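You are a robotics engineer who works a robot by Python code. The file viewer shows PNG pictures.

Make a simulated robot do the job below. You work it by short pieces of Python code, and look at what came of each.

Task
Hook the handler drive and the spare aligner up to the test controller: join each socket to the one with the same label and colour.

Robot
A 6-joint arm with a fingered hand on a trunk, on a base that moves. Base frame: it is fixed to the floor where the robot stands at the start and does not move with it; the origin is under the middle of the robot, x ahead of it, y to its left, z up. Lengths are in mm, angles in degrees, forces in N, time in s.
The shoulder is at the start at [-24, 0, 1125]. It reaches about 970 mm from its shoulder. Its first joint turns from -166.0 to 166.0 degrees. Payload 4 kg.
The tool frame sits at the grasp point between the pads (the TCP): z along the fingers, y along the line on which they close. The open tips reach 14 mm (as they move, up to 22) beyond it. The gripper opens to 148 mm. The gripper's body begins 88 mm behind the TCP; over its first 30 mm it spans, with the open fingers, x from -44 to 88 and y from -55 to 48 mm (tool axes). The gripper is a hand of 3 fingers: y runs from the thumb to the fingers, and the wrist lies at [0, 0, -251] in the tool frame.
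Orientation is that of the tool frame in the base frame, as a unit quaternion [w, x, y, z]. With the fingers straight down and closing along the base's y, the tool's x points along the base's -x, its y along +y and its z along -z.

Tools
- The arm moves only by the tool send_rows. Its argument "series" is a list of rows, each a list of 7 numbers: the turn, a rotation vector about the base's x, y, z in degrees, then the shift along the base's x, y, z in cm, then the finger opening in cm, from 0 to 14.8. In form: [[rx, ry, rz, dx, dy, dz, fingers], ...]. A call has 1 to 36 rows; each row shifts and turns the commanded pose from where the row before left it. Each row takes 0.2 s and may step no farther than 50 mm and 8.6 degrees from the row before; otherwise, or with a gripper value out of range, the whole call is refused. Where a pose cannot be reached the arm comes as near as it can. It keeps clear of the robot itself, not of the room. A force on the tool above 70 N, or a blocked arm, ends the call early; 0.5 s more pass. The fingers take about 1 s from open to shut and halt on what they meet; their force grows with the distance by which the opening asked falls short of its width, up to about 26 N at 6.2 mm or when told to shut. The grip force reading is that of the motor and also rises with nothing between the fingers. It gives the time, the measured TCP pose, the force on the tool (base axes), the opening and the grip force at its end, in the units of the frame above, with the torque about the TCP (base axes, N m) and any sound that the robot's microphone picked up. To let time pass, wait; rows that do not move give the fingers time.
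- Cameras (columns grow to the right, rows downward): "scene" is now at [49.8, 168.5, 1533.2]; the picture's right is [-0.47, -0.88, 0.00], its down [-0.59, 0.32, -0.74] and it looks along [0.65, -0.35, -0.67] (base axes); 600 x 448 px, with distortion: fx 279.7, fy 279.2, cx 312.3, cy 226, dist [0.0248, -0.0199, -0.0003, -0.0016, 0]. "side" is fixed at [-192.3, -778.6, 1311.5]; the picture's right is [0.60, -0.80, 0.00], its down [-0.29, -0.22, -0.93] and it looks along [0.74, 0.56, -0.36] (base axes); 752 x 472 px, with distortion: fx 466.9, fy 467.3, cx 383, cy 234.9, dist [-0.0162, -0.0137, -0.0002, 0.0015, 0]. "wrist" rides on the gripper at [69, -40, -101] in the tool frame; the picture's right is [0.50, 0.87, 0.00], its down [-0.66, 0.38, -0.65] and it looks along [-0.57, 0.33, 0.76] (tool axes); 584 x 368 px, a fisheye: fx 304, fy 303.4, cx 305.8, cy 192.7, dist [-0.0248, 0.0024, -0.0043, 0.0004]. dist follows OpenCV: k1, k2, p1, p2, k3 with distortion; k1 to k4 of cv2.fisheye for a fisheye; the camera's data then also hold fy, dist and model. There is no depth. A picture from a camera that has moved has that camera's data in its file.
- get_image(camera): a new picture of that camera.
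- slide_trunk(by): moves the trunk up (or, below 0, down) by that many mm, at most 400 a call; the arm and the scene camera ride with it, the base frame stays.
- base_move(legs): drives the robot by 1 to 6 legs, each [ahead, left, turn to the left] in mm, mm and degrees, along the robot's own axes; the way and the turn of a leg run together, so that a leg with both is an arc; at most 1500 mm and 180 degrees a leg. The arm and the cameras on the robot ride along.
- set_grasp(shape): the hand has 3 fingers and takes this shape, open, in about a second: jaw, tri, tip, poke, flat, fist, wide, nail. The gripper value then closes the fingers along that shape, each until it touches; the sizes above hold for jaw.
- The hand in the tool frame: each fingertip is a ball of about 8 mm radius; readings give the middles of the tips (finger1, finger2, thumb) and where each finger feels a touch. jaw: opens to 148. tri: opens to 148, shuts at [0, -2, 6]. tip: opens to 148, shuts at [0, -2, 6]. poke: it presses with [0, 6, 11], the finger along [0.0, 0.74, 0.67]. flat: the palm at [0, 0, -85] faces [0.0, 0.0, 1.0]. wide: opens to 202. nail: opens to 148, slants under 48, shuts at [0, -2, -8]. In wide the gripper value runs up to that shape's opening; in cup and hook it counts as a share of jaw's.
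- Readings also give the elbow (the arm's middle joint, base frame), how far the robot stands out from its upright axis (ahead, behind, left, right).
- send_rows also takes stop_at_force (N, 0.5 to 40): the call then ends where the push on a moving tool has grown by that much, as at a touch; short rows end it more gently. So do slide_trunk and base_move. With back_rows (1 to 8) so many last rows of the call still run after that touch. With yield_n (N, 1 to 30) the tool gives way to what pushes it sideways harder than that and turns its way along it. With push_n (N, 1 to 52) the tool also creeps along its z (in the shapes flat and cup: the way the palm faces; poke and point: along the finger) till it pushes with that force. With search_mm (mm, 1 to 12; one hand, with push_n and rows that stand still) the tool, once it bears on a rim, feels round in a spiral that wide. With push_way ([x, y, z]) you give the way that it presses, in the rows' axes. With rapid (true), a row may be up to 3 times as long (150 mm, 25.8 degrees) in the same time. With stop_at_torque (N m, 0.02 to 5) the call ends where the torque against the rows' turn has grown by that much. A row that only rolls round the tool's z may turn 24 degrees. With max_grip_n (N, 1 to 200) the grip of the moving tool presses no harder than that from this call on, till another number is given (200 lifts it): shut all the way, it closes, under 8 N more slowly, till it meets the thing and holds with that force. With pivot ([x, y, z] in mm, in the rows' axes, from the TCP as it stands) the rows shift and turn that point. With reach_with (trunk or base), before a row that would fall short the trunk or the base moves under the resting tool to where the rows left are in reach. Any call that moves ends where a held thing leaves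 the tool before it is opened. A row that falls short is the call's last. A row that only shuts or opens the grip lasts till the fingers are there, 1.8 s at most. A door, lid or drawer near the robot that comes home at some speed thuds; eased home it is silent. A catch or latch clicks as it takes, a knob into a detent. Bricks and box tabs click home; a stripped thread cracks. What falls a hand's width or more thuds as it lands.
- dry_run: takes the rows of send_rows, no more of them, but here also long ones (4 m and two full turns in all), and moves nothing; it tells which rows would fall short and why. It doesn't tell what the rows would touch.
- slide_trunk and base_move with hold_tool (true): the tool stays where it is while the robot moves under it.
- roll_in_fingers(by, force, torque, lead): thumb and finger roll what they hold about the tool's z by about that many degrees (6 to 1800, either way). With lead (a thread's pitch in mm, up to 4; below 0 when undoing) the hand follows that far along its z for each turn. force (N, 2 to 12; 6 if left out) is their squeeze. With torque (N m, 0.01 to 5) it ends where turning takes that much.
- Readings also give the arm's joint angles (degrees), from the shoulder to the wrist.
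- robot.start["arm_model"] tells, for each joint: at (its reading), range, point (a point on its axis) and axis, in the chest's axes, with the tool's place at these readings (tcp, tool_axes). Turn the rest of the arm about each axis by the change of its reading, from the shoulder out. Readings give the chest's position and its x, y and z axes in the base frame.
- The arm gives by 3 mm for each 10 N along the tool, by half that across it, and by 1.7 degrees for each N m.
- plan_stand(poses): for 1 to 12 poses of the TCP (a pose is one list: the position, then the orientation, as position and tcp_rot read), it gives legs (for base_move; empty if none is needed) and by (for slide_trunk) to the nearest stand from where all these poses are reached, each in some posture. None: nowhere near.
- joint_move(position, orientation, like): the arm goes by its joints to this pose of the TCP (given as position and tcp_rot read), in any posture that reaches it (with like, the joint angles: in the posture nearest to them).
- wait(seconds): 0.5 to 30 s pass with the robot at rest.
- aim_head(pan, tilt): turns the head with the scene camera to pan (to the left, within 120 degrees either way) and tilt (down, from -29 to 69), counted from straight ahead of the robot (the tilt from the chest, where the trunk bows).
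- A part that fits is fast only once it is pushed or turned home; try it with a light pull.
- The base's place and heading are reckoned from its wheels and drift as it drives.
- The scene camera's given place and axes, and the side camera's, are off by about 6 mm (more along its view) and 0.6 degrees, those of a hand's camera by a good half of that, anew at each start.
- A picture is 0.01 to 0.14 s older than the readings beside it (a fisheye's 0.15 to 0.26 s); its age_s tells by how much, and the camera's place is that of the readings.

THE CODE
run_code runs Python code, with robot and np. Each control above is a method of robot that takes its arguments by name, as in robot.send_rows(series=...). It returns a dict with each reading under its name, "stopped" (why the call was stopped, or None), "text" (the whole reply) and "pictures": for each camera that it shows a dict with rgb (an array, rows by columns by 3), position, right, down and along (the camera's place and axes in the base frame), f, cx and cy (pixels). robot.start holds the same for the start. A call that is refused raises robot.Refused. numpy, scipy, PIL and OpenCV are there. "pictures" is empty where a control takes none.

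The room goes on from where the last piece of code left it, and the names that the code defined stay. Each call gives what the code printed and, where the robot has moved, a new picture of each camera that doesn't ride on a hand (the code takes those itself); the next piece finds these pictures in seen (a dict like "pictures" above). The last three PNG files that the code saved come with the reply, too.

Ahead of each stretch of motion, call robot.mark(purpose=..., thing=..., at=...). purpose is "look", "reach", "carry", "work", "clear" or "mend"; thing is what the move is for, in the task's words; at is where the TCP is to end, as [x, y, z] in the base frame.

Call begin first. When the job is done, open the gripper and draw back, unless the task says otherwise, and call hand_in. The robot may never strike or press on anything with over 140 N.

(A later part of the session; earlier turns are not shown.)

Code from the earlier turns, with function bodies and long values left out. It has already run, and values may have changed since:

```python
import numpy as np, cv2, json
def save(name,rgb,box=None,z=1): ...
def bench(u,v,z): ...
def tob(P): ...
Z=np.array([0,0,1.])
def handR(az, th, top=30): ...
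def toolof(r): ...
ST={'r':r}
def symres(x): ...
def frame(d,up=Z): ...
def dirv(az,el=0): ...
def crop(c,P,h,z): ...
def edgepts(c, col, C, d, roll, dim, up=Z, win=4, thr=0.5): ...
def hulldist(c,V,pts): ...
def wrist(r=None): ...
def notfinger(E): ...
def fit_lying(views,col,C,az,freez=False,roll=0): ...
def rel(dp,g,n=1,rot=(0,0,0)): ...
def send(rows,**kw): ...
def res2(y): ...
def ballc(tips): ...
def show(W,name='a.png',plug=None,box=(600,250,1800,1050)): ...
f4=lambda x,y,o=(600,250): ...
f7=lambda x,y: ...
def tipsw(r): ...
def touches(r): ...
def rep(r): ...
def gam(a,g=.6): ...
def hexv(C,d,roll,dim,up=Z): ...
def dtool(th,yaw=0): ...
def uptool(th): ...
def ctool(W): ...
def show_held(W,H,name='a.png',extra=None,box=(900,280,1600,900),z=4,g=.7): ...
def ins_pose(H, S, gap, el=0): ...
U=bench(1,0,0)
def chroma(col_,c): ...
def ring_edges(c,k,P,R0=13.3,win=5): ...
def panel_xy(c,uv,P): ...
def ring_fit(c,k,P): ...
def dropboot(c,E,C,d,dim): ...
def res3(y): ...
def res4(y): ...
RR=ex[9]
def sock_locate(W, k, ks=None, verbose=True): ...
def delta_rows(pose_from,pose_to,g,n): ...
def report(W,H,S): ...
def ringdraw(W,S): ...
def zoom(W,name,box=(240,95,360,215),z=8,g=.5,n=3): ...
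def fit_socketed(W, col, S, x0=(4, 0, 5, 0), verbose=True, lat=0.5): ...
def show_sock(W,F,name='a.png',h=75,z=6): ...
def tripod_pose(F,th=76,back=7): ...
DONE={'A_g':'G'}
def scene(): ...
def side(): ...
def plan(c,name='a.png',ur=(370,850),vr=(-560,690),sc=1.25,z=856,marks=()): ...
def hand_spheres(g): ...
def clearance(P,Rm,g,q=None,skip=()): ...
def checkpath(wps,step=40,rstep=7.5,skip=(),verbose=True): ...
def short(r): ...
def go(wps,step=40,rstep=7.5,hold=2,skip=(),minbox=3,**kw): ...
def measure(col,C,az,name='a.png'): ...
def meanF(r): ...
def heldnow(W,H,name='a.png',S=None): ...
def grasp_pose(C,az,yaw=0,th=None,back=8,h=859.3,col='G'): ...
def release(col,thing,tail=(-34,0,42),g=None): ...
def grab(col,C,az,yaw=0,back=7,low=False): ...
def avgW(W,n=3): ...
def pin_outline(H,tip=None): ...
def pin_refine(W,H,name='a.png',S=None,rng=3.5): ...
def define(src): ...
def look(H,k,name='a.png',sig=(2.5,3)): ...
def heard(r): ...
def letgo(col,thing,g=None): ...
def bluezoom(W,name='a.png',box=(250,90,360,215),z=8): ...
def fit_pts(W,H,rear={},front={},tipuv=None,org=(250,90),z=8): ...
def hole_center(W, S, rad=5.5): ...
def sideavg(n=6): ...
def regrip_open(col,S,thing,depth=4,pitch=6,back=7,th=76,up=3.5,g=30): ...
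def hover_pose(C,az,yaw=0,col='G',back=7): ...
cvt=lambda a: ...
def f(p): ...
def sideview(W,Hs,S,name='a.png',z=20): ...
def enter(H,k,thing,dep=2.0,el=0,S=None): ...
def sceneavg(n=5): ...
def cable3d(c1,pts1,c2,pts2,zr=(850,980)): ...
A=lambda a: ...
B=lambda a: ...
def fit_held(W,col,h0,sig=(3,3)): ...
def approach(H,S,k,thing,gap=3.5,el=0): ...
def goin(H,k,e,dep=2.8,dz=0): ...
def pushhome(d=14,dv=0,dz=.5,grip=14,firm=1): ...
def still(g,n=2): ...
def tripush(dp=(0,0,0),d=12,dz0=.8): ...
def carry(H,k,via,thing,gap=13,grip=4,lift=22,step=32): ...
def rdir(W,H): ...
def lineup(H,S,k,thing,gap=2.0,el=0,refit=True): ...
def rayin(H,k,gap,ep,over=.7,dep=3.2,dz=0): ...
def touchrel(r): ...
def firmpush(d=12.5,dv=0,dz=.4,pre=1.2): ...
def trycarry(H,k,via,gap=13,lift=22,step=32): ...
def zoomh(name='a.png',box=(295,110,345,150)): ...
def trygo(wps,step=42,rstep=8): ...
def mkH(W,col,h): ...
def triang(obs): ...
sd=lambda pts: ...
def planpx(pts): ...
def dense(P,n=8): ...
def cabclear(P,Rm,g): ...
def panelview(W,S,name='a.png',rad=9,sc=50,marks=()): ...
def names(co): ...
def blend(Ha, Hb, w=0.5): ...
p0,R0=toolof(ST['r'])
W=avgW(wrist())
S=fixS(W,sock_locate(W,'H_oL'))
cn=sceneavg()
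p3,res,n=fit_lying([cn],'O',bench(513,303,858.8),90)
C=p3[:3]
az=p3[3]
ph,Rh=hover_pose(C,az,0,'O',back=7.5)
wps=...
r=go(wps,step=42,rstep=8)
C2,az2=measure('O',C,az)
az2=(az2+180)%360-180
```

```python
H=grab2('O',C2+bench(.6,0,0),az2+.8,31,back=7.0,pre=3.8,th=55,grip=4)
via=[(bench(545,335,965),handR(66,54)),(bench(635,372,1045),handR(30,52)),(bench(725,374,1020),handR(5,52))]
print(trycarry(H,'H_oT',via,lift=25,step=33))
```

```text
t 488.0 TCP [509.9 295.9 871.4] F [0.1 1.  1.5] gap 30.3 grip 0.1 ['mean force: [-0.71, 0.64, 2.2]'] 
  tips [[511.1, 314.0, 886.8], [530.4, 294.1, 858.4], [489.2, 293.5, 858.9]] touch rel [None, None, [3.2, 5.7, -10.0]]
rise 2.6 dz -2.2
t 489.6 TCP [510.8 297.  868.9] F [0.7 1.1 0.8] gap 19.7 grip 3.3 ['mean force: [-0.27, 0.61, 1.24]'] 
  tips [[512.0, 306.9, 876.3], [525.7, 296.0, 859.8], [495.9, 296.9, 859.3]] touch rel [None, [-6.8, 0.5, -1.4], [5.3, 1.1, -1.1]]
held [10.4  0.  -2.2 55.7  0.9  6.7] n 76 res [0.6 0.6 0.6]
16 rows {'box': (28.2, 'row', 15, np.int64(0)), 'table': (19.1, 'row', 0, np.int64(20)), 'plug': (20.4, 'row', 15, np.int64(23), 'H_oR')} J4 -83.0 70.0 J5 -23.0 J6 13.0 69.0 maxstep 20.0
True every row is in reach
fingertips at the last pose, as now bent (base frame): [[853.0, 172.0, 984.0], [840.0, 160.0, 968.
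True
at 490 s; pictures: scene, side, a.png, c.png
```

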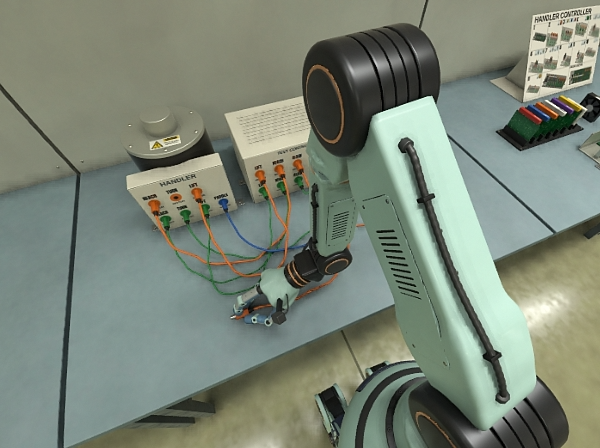

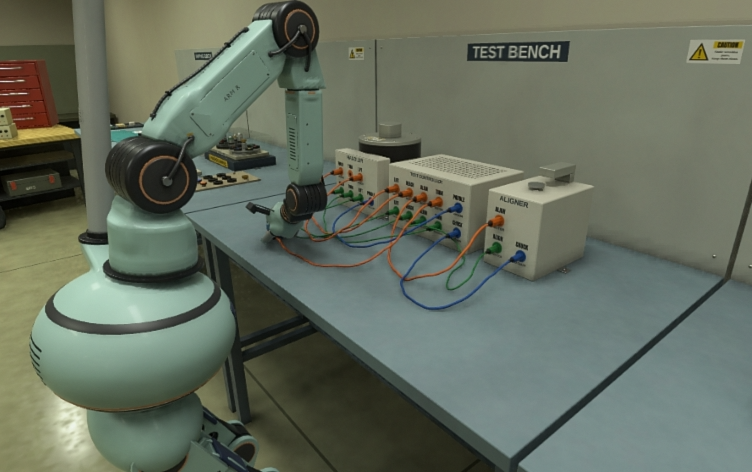

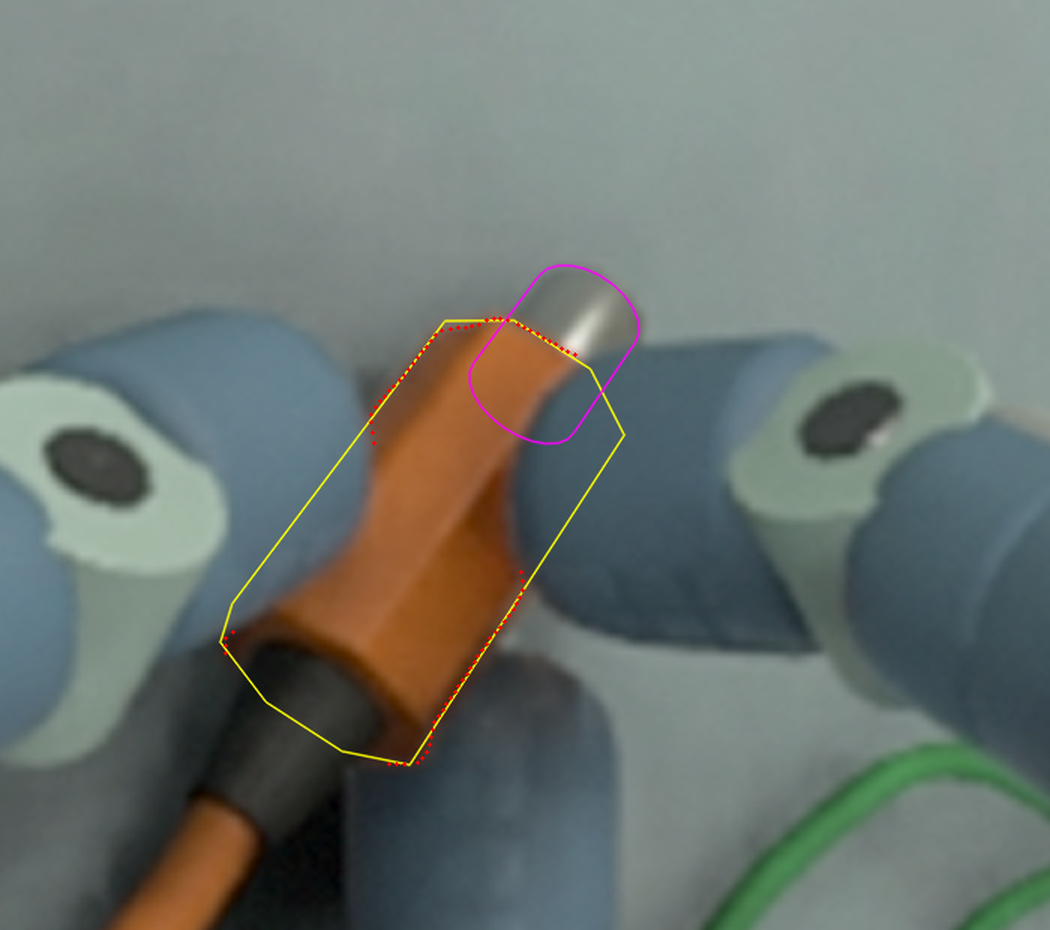

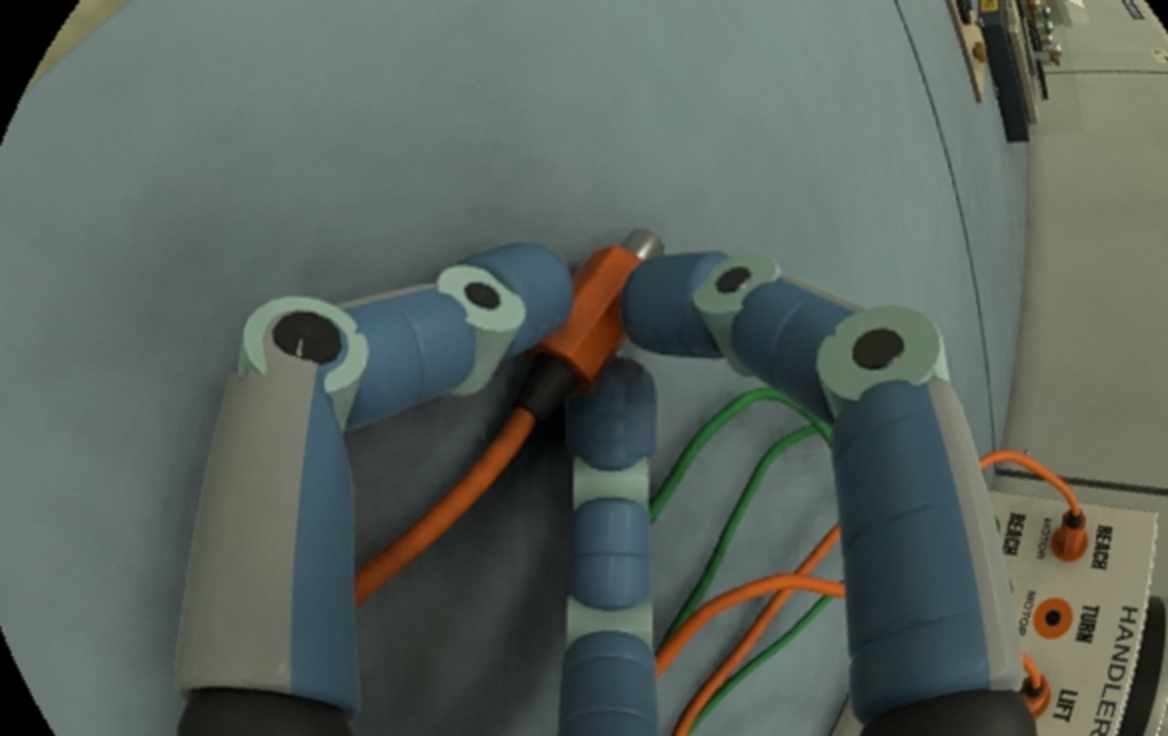

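```python
Hc=mkH(ST['W'],'O',[10.4,0,-2.2,51,0.5,0])   # the cord's weight tips the plug up by a few degrees on the way
assert trycarry(Hc,'H_oT',via,lift=25,step=33)
H,S=carry(Hc,'H_oT',via,'orange TURN lead, handler plug',gap=13,grip=7,lift=25,step=33)
W=ST['W']; Hb=fit_held(W,'O',H['h']*[1,0,1,1,1,0],sig=(2,2)); Hj=fit_joint(W,Hb,'a.png',S)
report(W,Hb,S)
```

```text
16 rows {'box': (27.0, 'row', 15, np.int64(0)), 'table': (19.2, 'row', 0, np.int64(20)), 'plug': (20.6, 'row', 15, np.int64(23), 'H_oR')} J4 -83.0 77.0 J5 -23.0 J6 9.0 69.0 maxstep 20.0
True every row is in reach
fingertips at the last pose, as now bent (base frame): [[855.0, 172.0, 983.0], [840.0, 160.0, 968.
16 rows {'box': (27.0, 'row', 15, np.int64(0)), 'table': (19.2, 'row', 0, np.int64(20)), 'plug': (20.6, 'row', 15, np.int64(23), 'H_oR')} J4 -83.0 77.0 J5 -23.0 J6 9.0 69.0 maxstep 20.0
t 493.6 TCP [775.4 372.6 978. ] F [ 0.3  1.1 -0.8] gap 18.3 grip 3.4 ['mean force: [0.52, -0.26, -0.22]'] 
  tips [[785.0, 372.9, 983.7], [774.6, 359.6, 967.8], [774.3, 387.5, 968.6]] touch rel [None, [0.4, 5.3, -0.5], [-0.2, -6.7, 0.1]]
rings [('H_oR', 27), ('H_oT', 60), ('H_gT', 21)] shift [-0.5  1.6  1.6] socket [826.3 372.8 964.9]
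held [ 9.9  0.1 -2.  51.1  1.5  0.6] n 63 res [0.3 0.3 0.3]
tip-socket [-15.3   0.4   0.7] axis [57.3  1.2 -0.3]
pin shift px 0.0 -1.0 score 3.3
tip-socket [-14.9   0.8   0.7] axis [57.3  1.2 -0.3]
held [ 9.9  0.1 -2.  51.3  1.5  1.5] n 63 res [0.3 0.3 0.3]
joint [ 9.7 -0.7 -3.  46.   5.5  2.5] npin 42 pin res 0.39 body res 0.24
tip-socket [-15.4   2.1   3. ] axis [56.9  5.2  4.9]
tip-socket [-15.2   0.5   0.6] axis [57.3  1.3 -0.5]
at 494 s; pictures: scene, side, c.png, b.png, a.png
```

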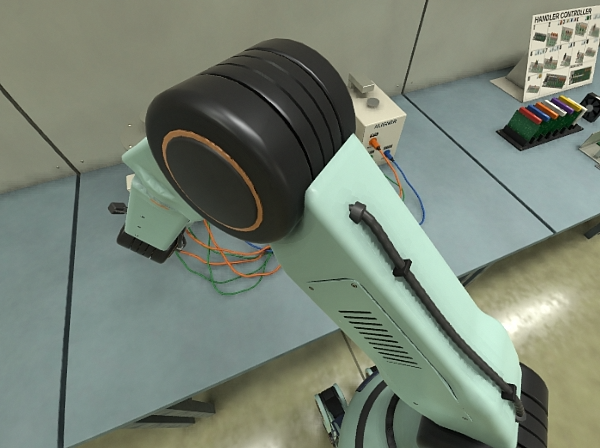

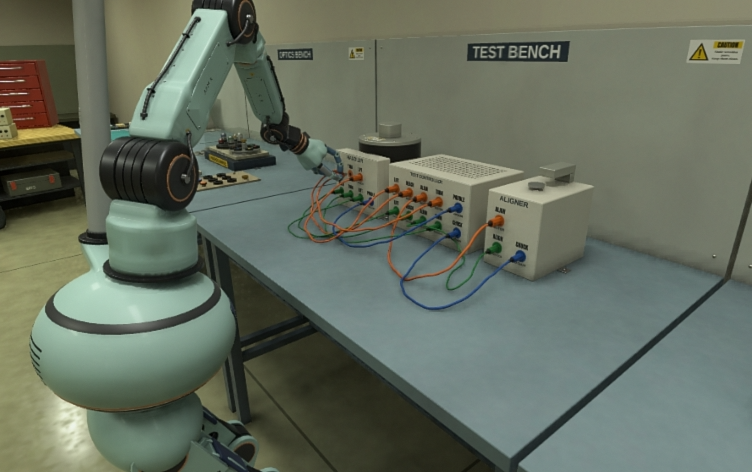

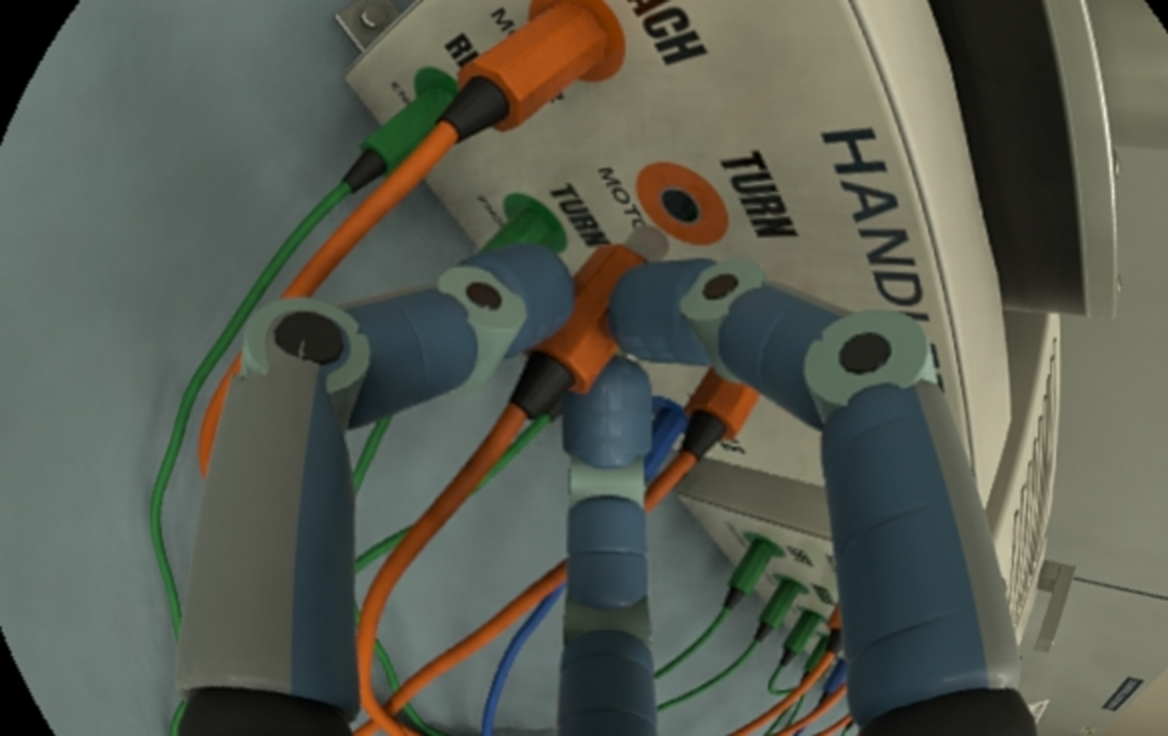

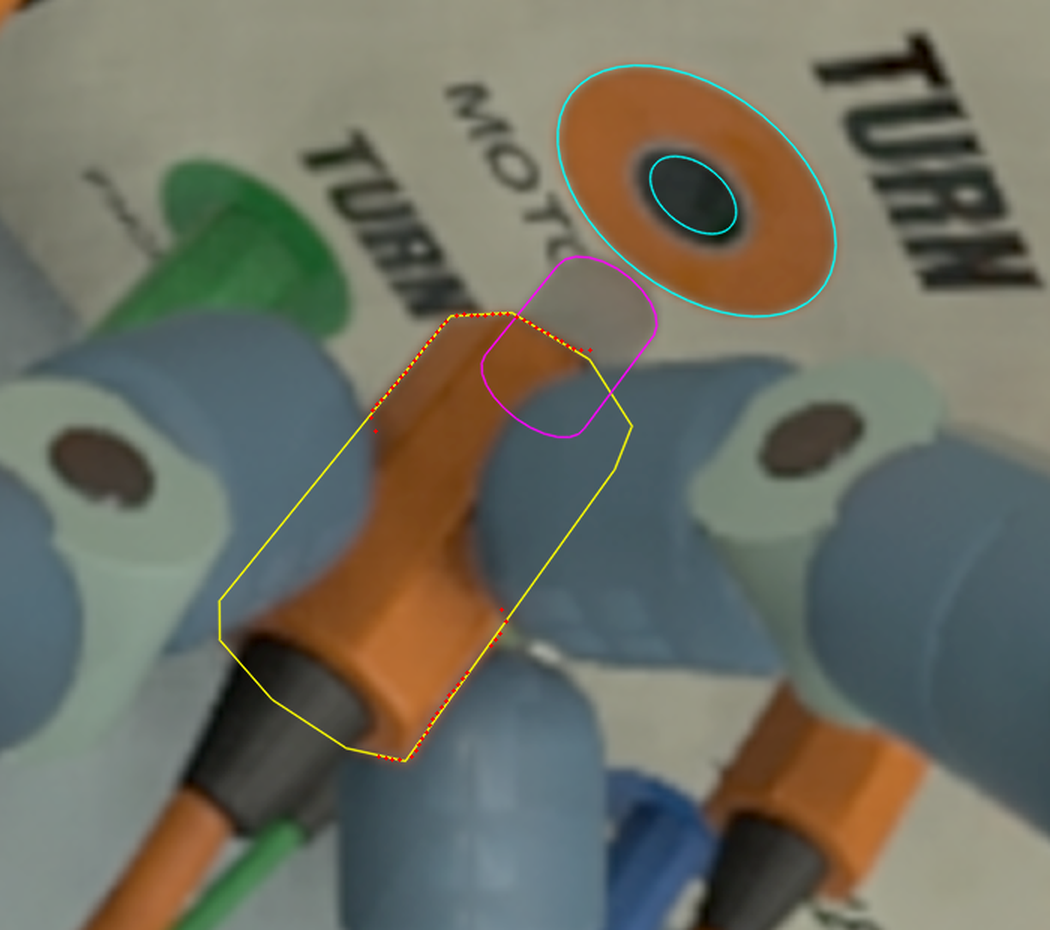

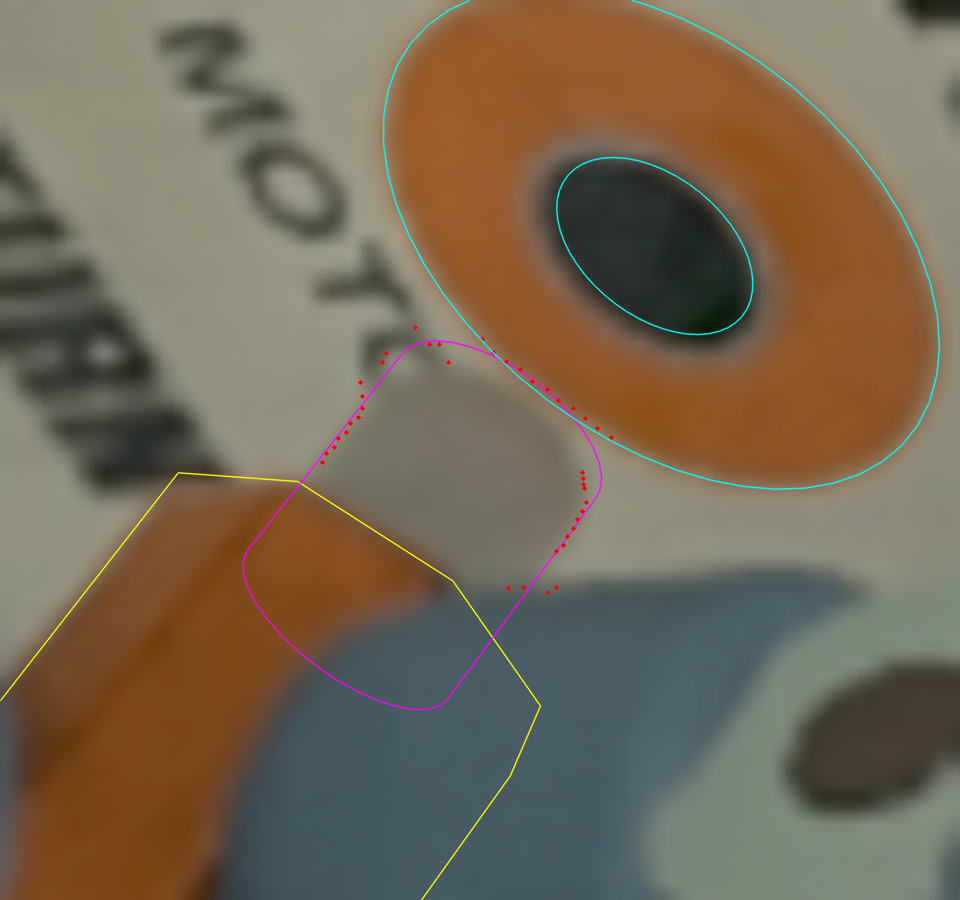

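```python
Hm=blend(Hj,Hb,.62)
H,S,e=approach2(Hm,S,'H_oT','orange TURN lead, handler plug',gap=4,el=1)
W=ST['W']; panelview(W,S,'c.png',rad=15,sc=30,marks=[(0,0,RR),(0,0,5.3)])
Hb=fit_held(W,'O',Hm['h']*[1,0,1,1,1,0],sig=(2,2)); report(W,Hb,S)
```

```text
t 494.5 TCP [789.  371.3 975.1] F [ 0.   0.4 -0.6] gap 18.0 grip 2.3 ['mean force: [-0.2, -0.26, -0.28]'] 
  tips [[798.9, 371.3, 981.4], [787.5, 358.2, 965.1], [788.5, 386.1, 965.5]] touch rel [None, [-0.1, 5.2, -0.3], [-0.6, -7.0, -0.3]]
rings [('H_oR', 31), ('H_oT', 39)] shift [-0.3  0.5  1. ] socket [826.5 371.6 964.2]
pin shift px 2.5 -1.75 score 0.92
tip-socket [-3.6  0.4 -0.4] axis [57.3  0.   1.2]
tip-socket [-2.4  0.4  0.5] axis [57.3  0.   1.2]
err [-2.4  0.4  0.5]
held [ 9.6  0.1 -2.1 47.5  0.4 -0.1] n 66 res [0.4 0.4 0.4]
tip-socket [-3.3 -0.7  1.3] axis [57.2 -2.6  3. ]
at 495 s; pictures: scene, side, a.png, b.png, c.png
```

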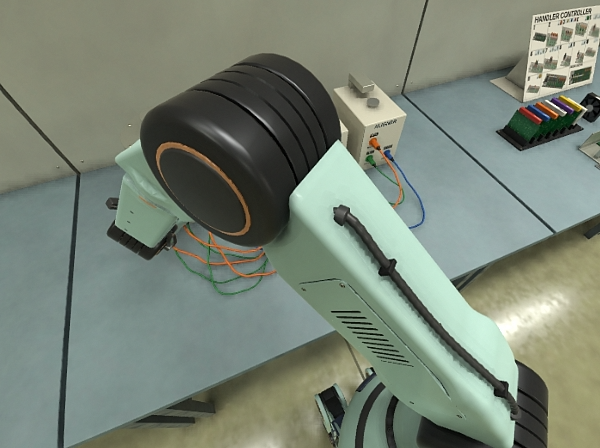

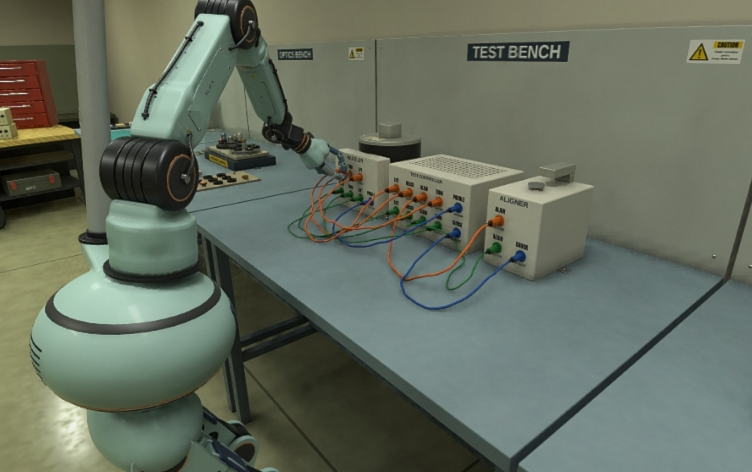

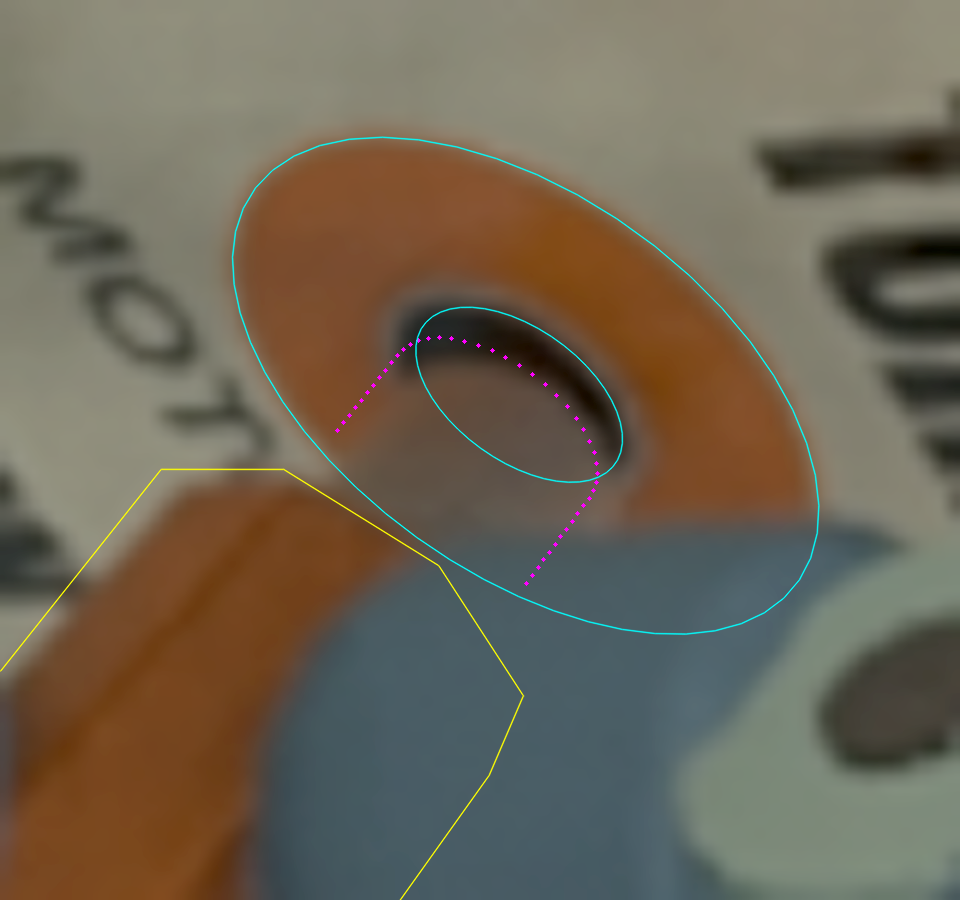

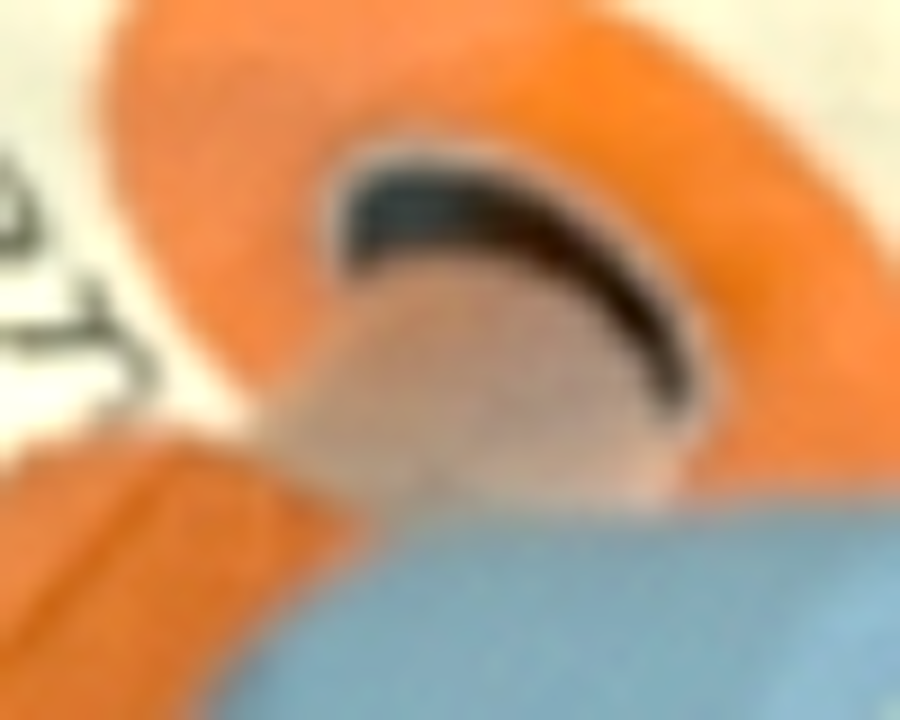

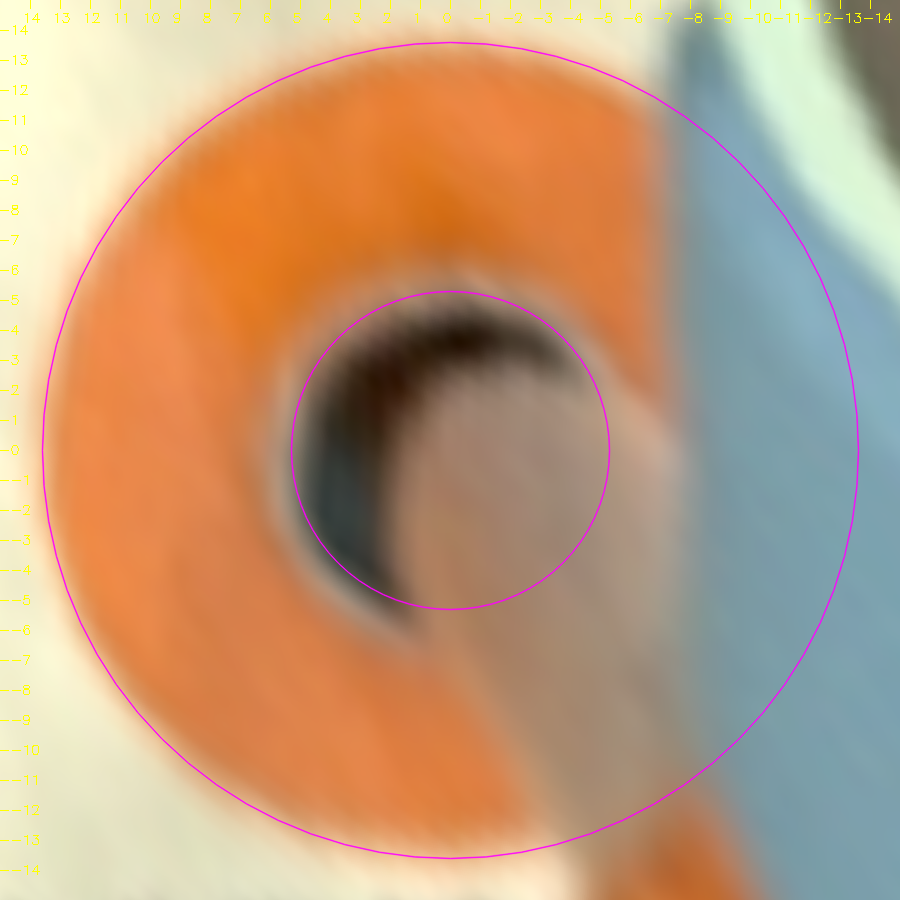

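```python
Hm=Hb
e=np.array([-3.5,-0.3,2.2])
S=slidein2(Hm,'H_oT',e,pre=1.1,over=.9,dep=3.5)
panelview(ST['W'],S,'c.png',rad=15,sc=30,marks=[(0,0,RR),(0,0,5.3)])
```

```text
t 496.3 TCP [795.5 371.8 974.4] F [-3.8  0.3  0.8] gap 18.7 grip 6.6 ['mean force: [-2.97, 1.02, 0.68]'] 
  tips [[804.4, 371.4, 980.5], [794.1, 358.7, 964.3], [795.3, 385.7, 965.1]] touch rel [[5.2, -2.3, -6.9], [-0.9, 5.6, 0.5], [-0.5, -5.9, -0.6]]
F [-3.1  0.3  0.7] ray [ 1.  -0.9 -1.2]
rings [('H_oR', 35), ('H_oT', 32)] shift [-0.4  0.3  2.3] socket [826.4 371.4 965.5]
tip-socket [ 3.2 -1.3 -1. ] axis [57.2 -2.6  3. ]
at 496 s; pictures: scene, side, a.png, b.png, c.png
```

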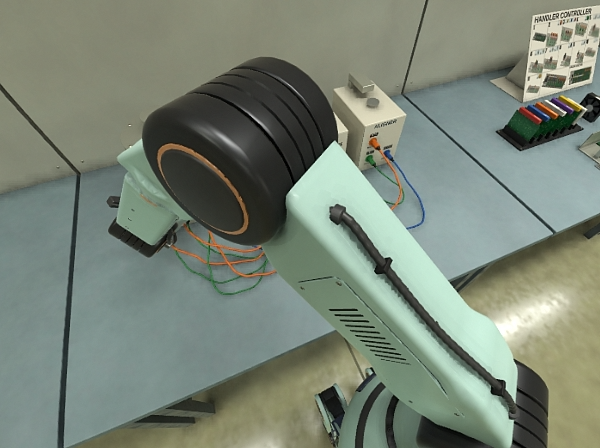

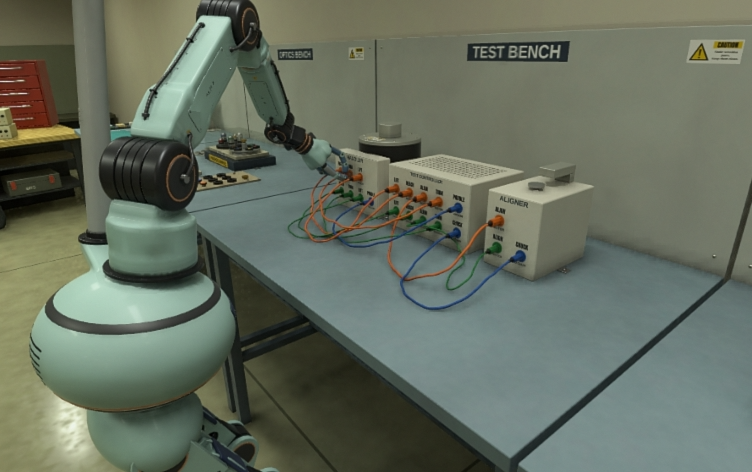

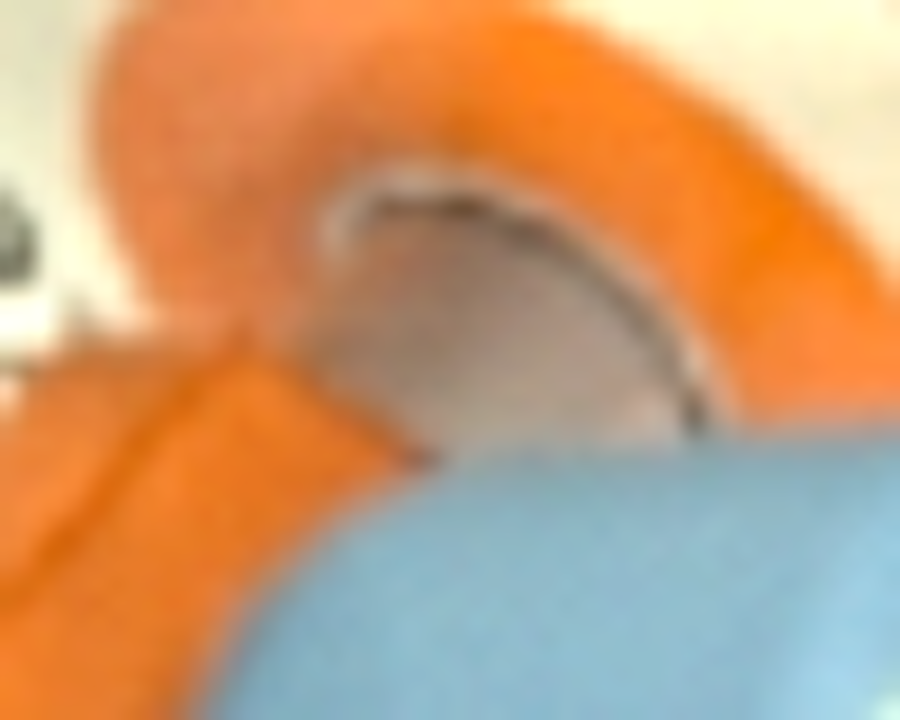

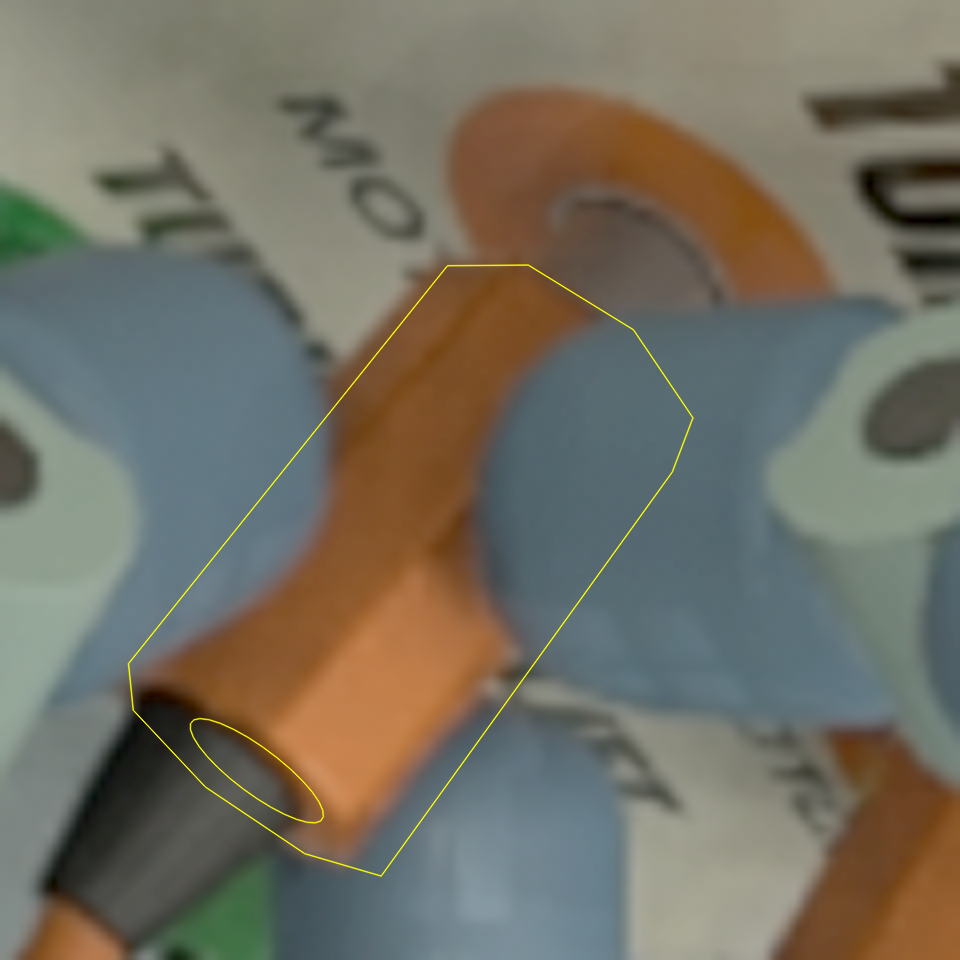

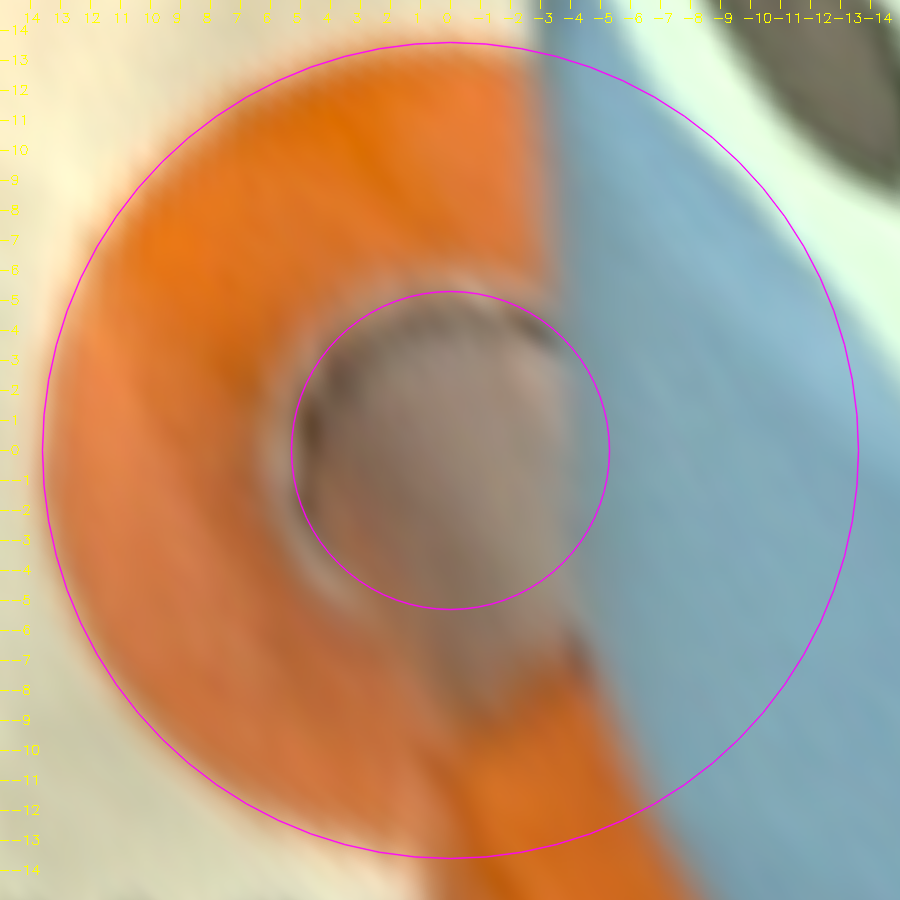

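```python
r=send(rel(bench(.8,-.5,1.1),8,1)+rel(bench(1.8,-.2,.5),0,1)+still(0,1)+rel(bench(12.6,0,0),0,7)+still(0,2),max_grip_n=14,stop_at_force=13); rep(r); print(tob(meanF(r)))
W=avgW(wrist()); ST['W']=W; zoom(W,'b.png',(240,90,370,215),7,.6)
```

```text
t 499.2 TCP [805.3 373.4 976.5] F [-5.5 -1.4  1.1] gap 18.6 grip 14.0 ['mean force: [-14.27, 2.34, 4.67]', 'heard: snap'] stopped in row 12: the force on the tool changed by as much as was asked; the commanded pose now lies on the row's line, as far along as the tool got
  tips [[811.1, 373.0, 980.1], [803.1, 360.5, 966.8], [805.1, 387.3, 967.2]] touch rel [[4.1, 0.0, -7.1], [0.4, 4.2, 0.4], [-0.4, -5.1, 0.5]]
[-14.4  -1.2   4.7]
at 499 s; pictures: scene, side, b.png
```

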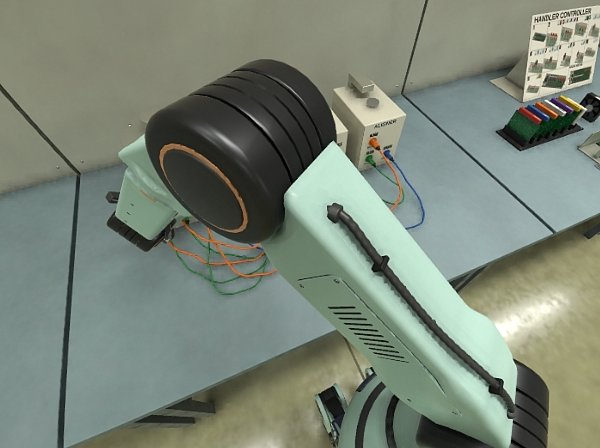

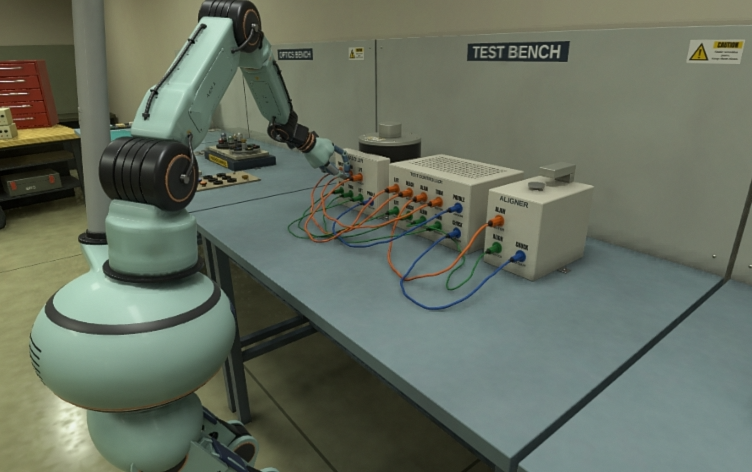

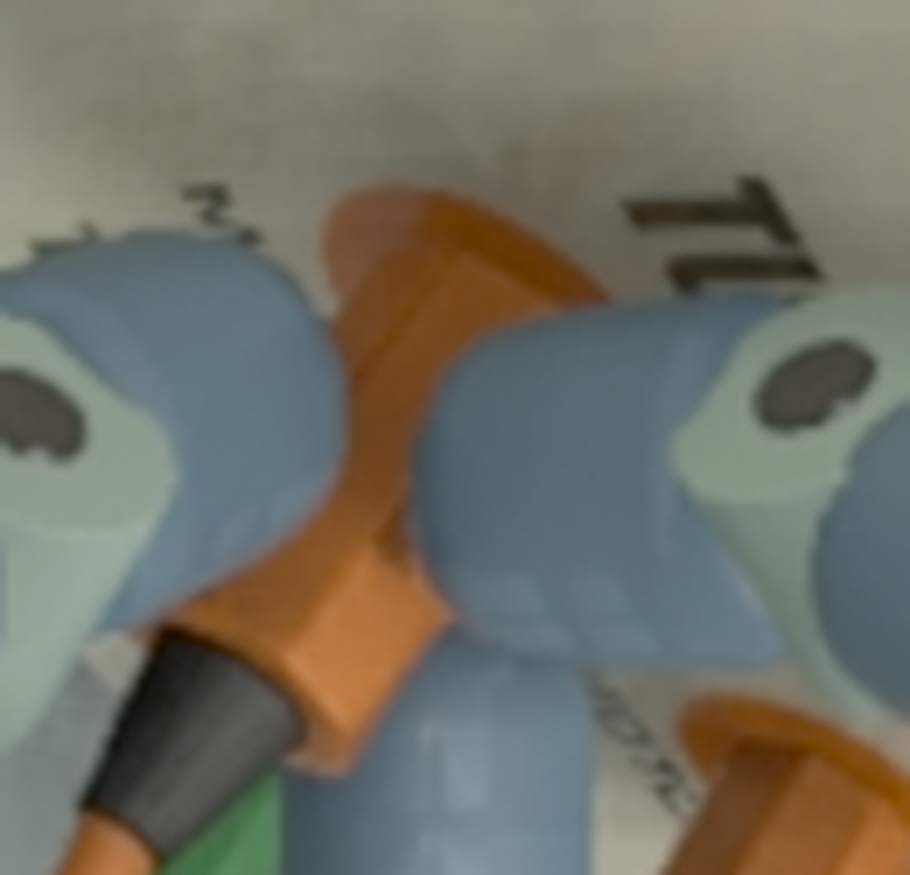

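```python
DONE['H_oT']='O'
Pend=bench(640,300,1110)
robot.mark(purpose='clear',thing='orange TURN lead, handler plug',at=[float(a) for a in Pend])
r=send(rel(bench(-3.0,-.6,.8),0,1)+rel(-U*4,27,2)+rel(-U*14+Z*2,27,1)); rep(r)
W=avgW(wrist()); S=fixS(W,sock_locate(W,'H_oT')); overlay(W,'O',S,[(11,0,0),(9,0,0)],'a.png',z=8,h=60)
wps=[(bench(752,372,1008),handR(0,51),30),(bench(690,345,1075),handR(0,55),45),(Pend,handR(0,60),60)]
assert trygo(wps)
r=go(wps,step=40,rstep=7)
W=avgW(wrist(),5); ST['W']=W; save('b.png',gam(W['rgb'],.8),None,2.4)
cS=sideavg(); save('c.png',gam(cS['rgb'],.85),(280,135,600,325),4)
```

```text
t 500.5 TCP [788.  371.6 979.2] F [-0.4 -0.1 -0.5] gap 25.2 grip 0.1 [] 
  tips [[799.2, 370.7, 988.0], [784.6, 354.8, 968.2], [786.4, 389.5, 967.9]] touch rel [None, None, None]
rings [('H_oR', 31), ('H_oT', 37)] shift [-1.1  1.5  2. ] socket [825.7 372.5 965.2]
True every row is in reach
fingertips at the last pose, as now be
7 rows {'box': (26.8, 'row', 0, np.int64(0)), 'table': (118.9, 'row', 0, np.int64(20)), 'plug': (15.0, 'row', 0, np.int64(10), 'H_oT')} J4 73.0 81.0 J5 -35.0 J6 6.0 16.0 maxstep 6.0
t 502.5 TCP [ 639.2  300.2 1109.7] F [-0.6  0.8 -0.7] gap 59.7 grip 0.1 ['mean force: [-0.4, -0.35, 0.31]']
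at 503 s; pictures: scene, side, a.png, b.png, c.png
```

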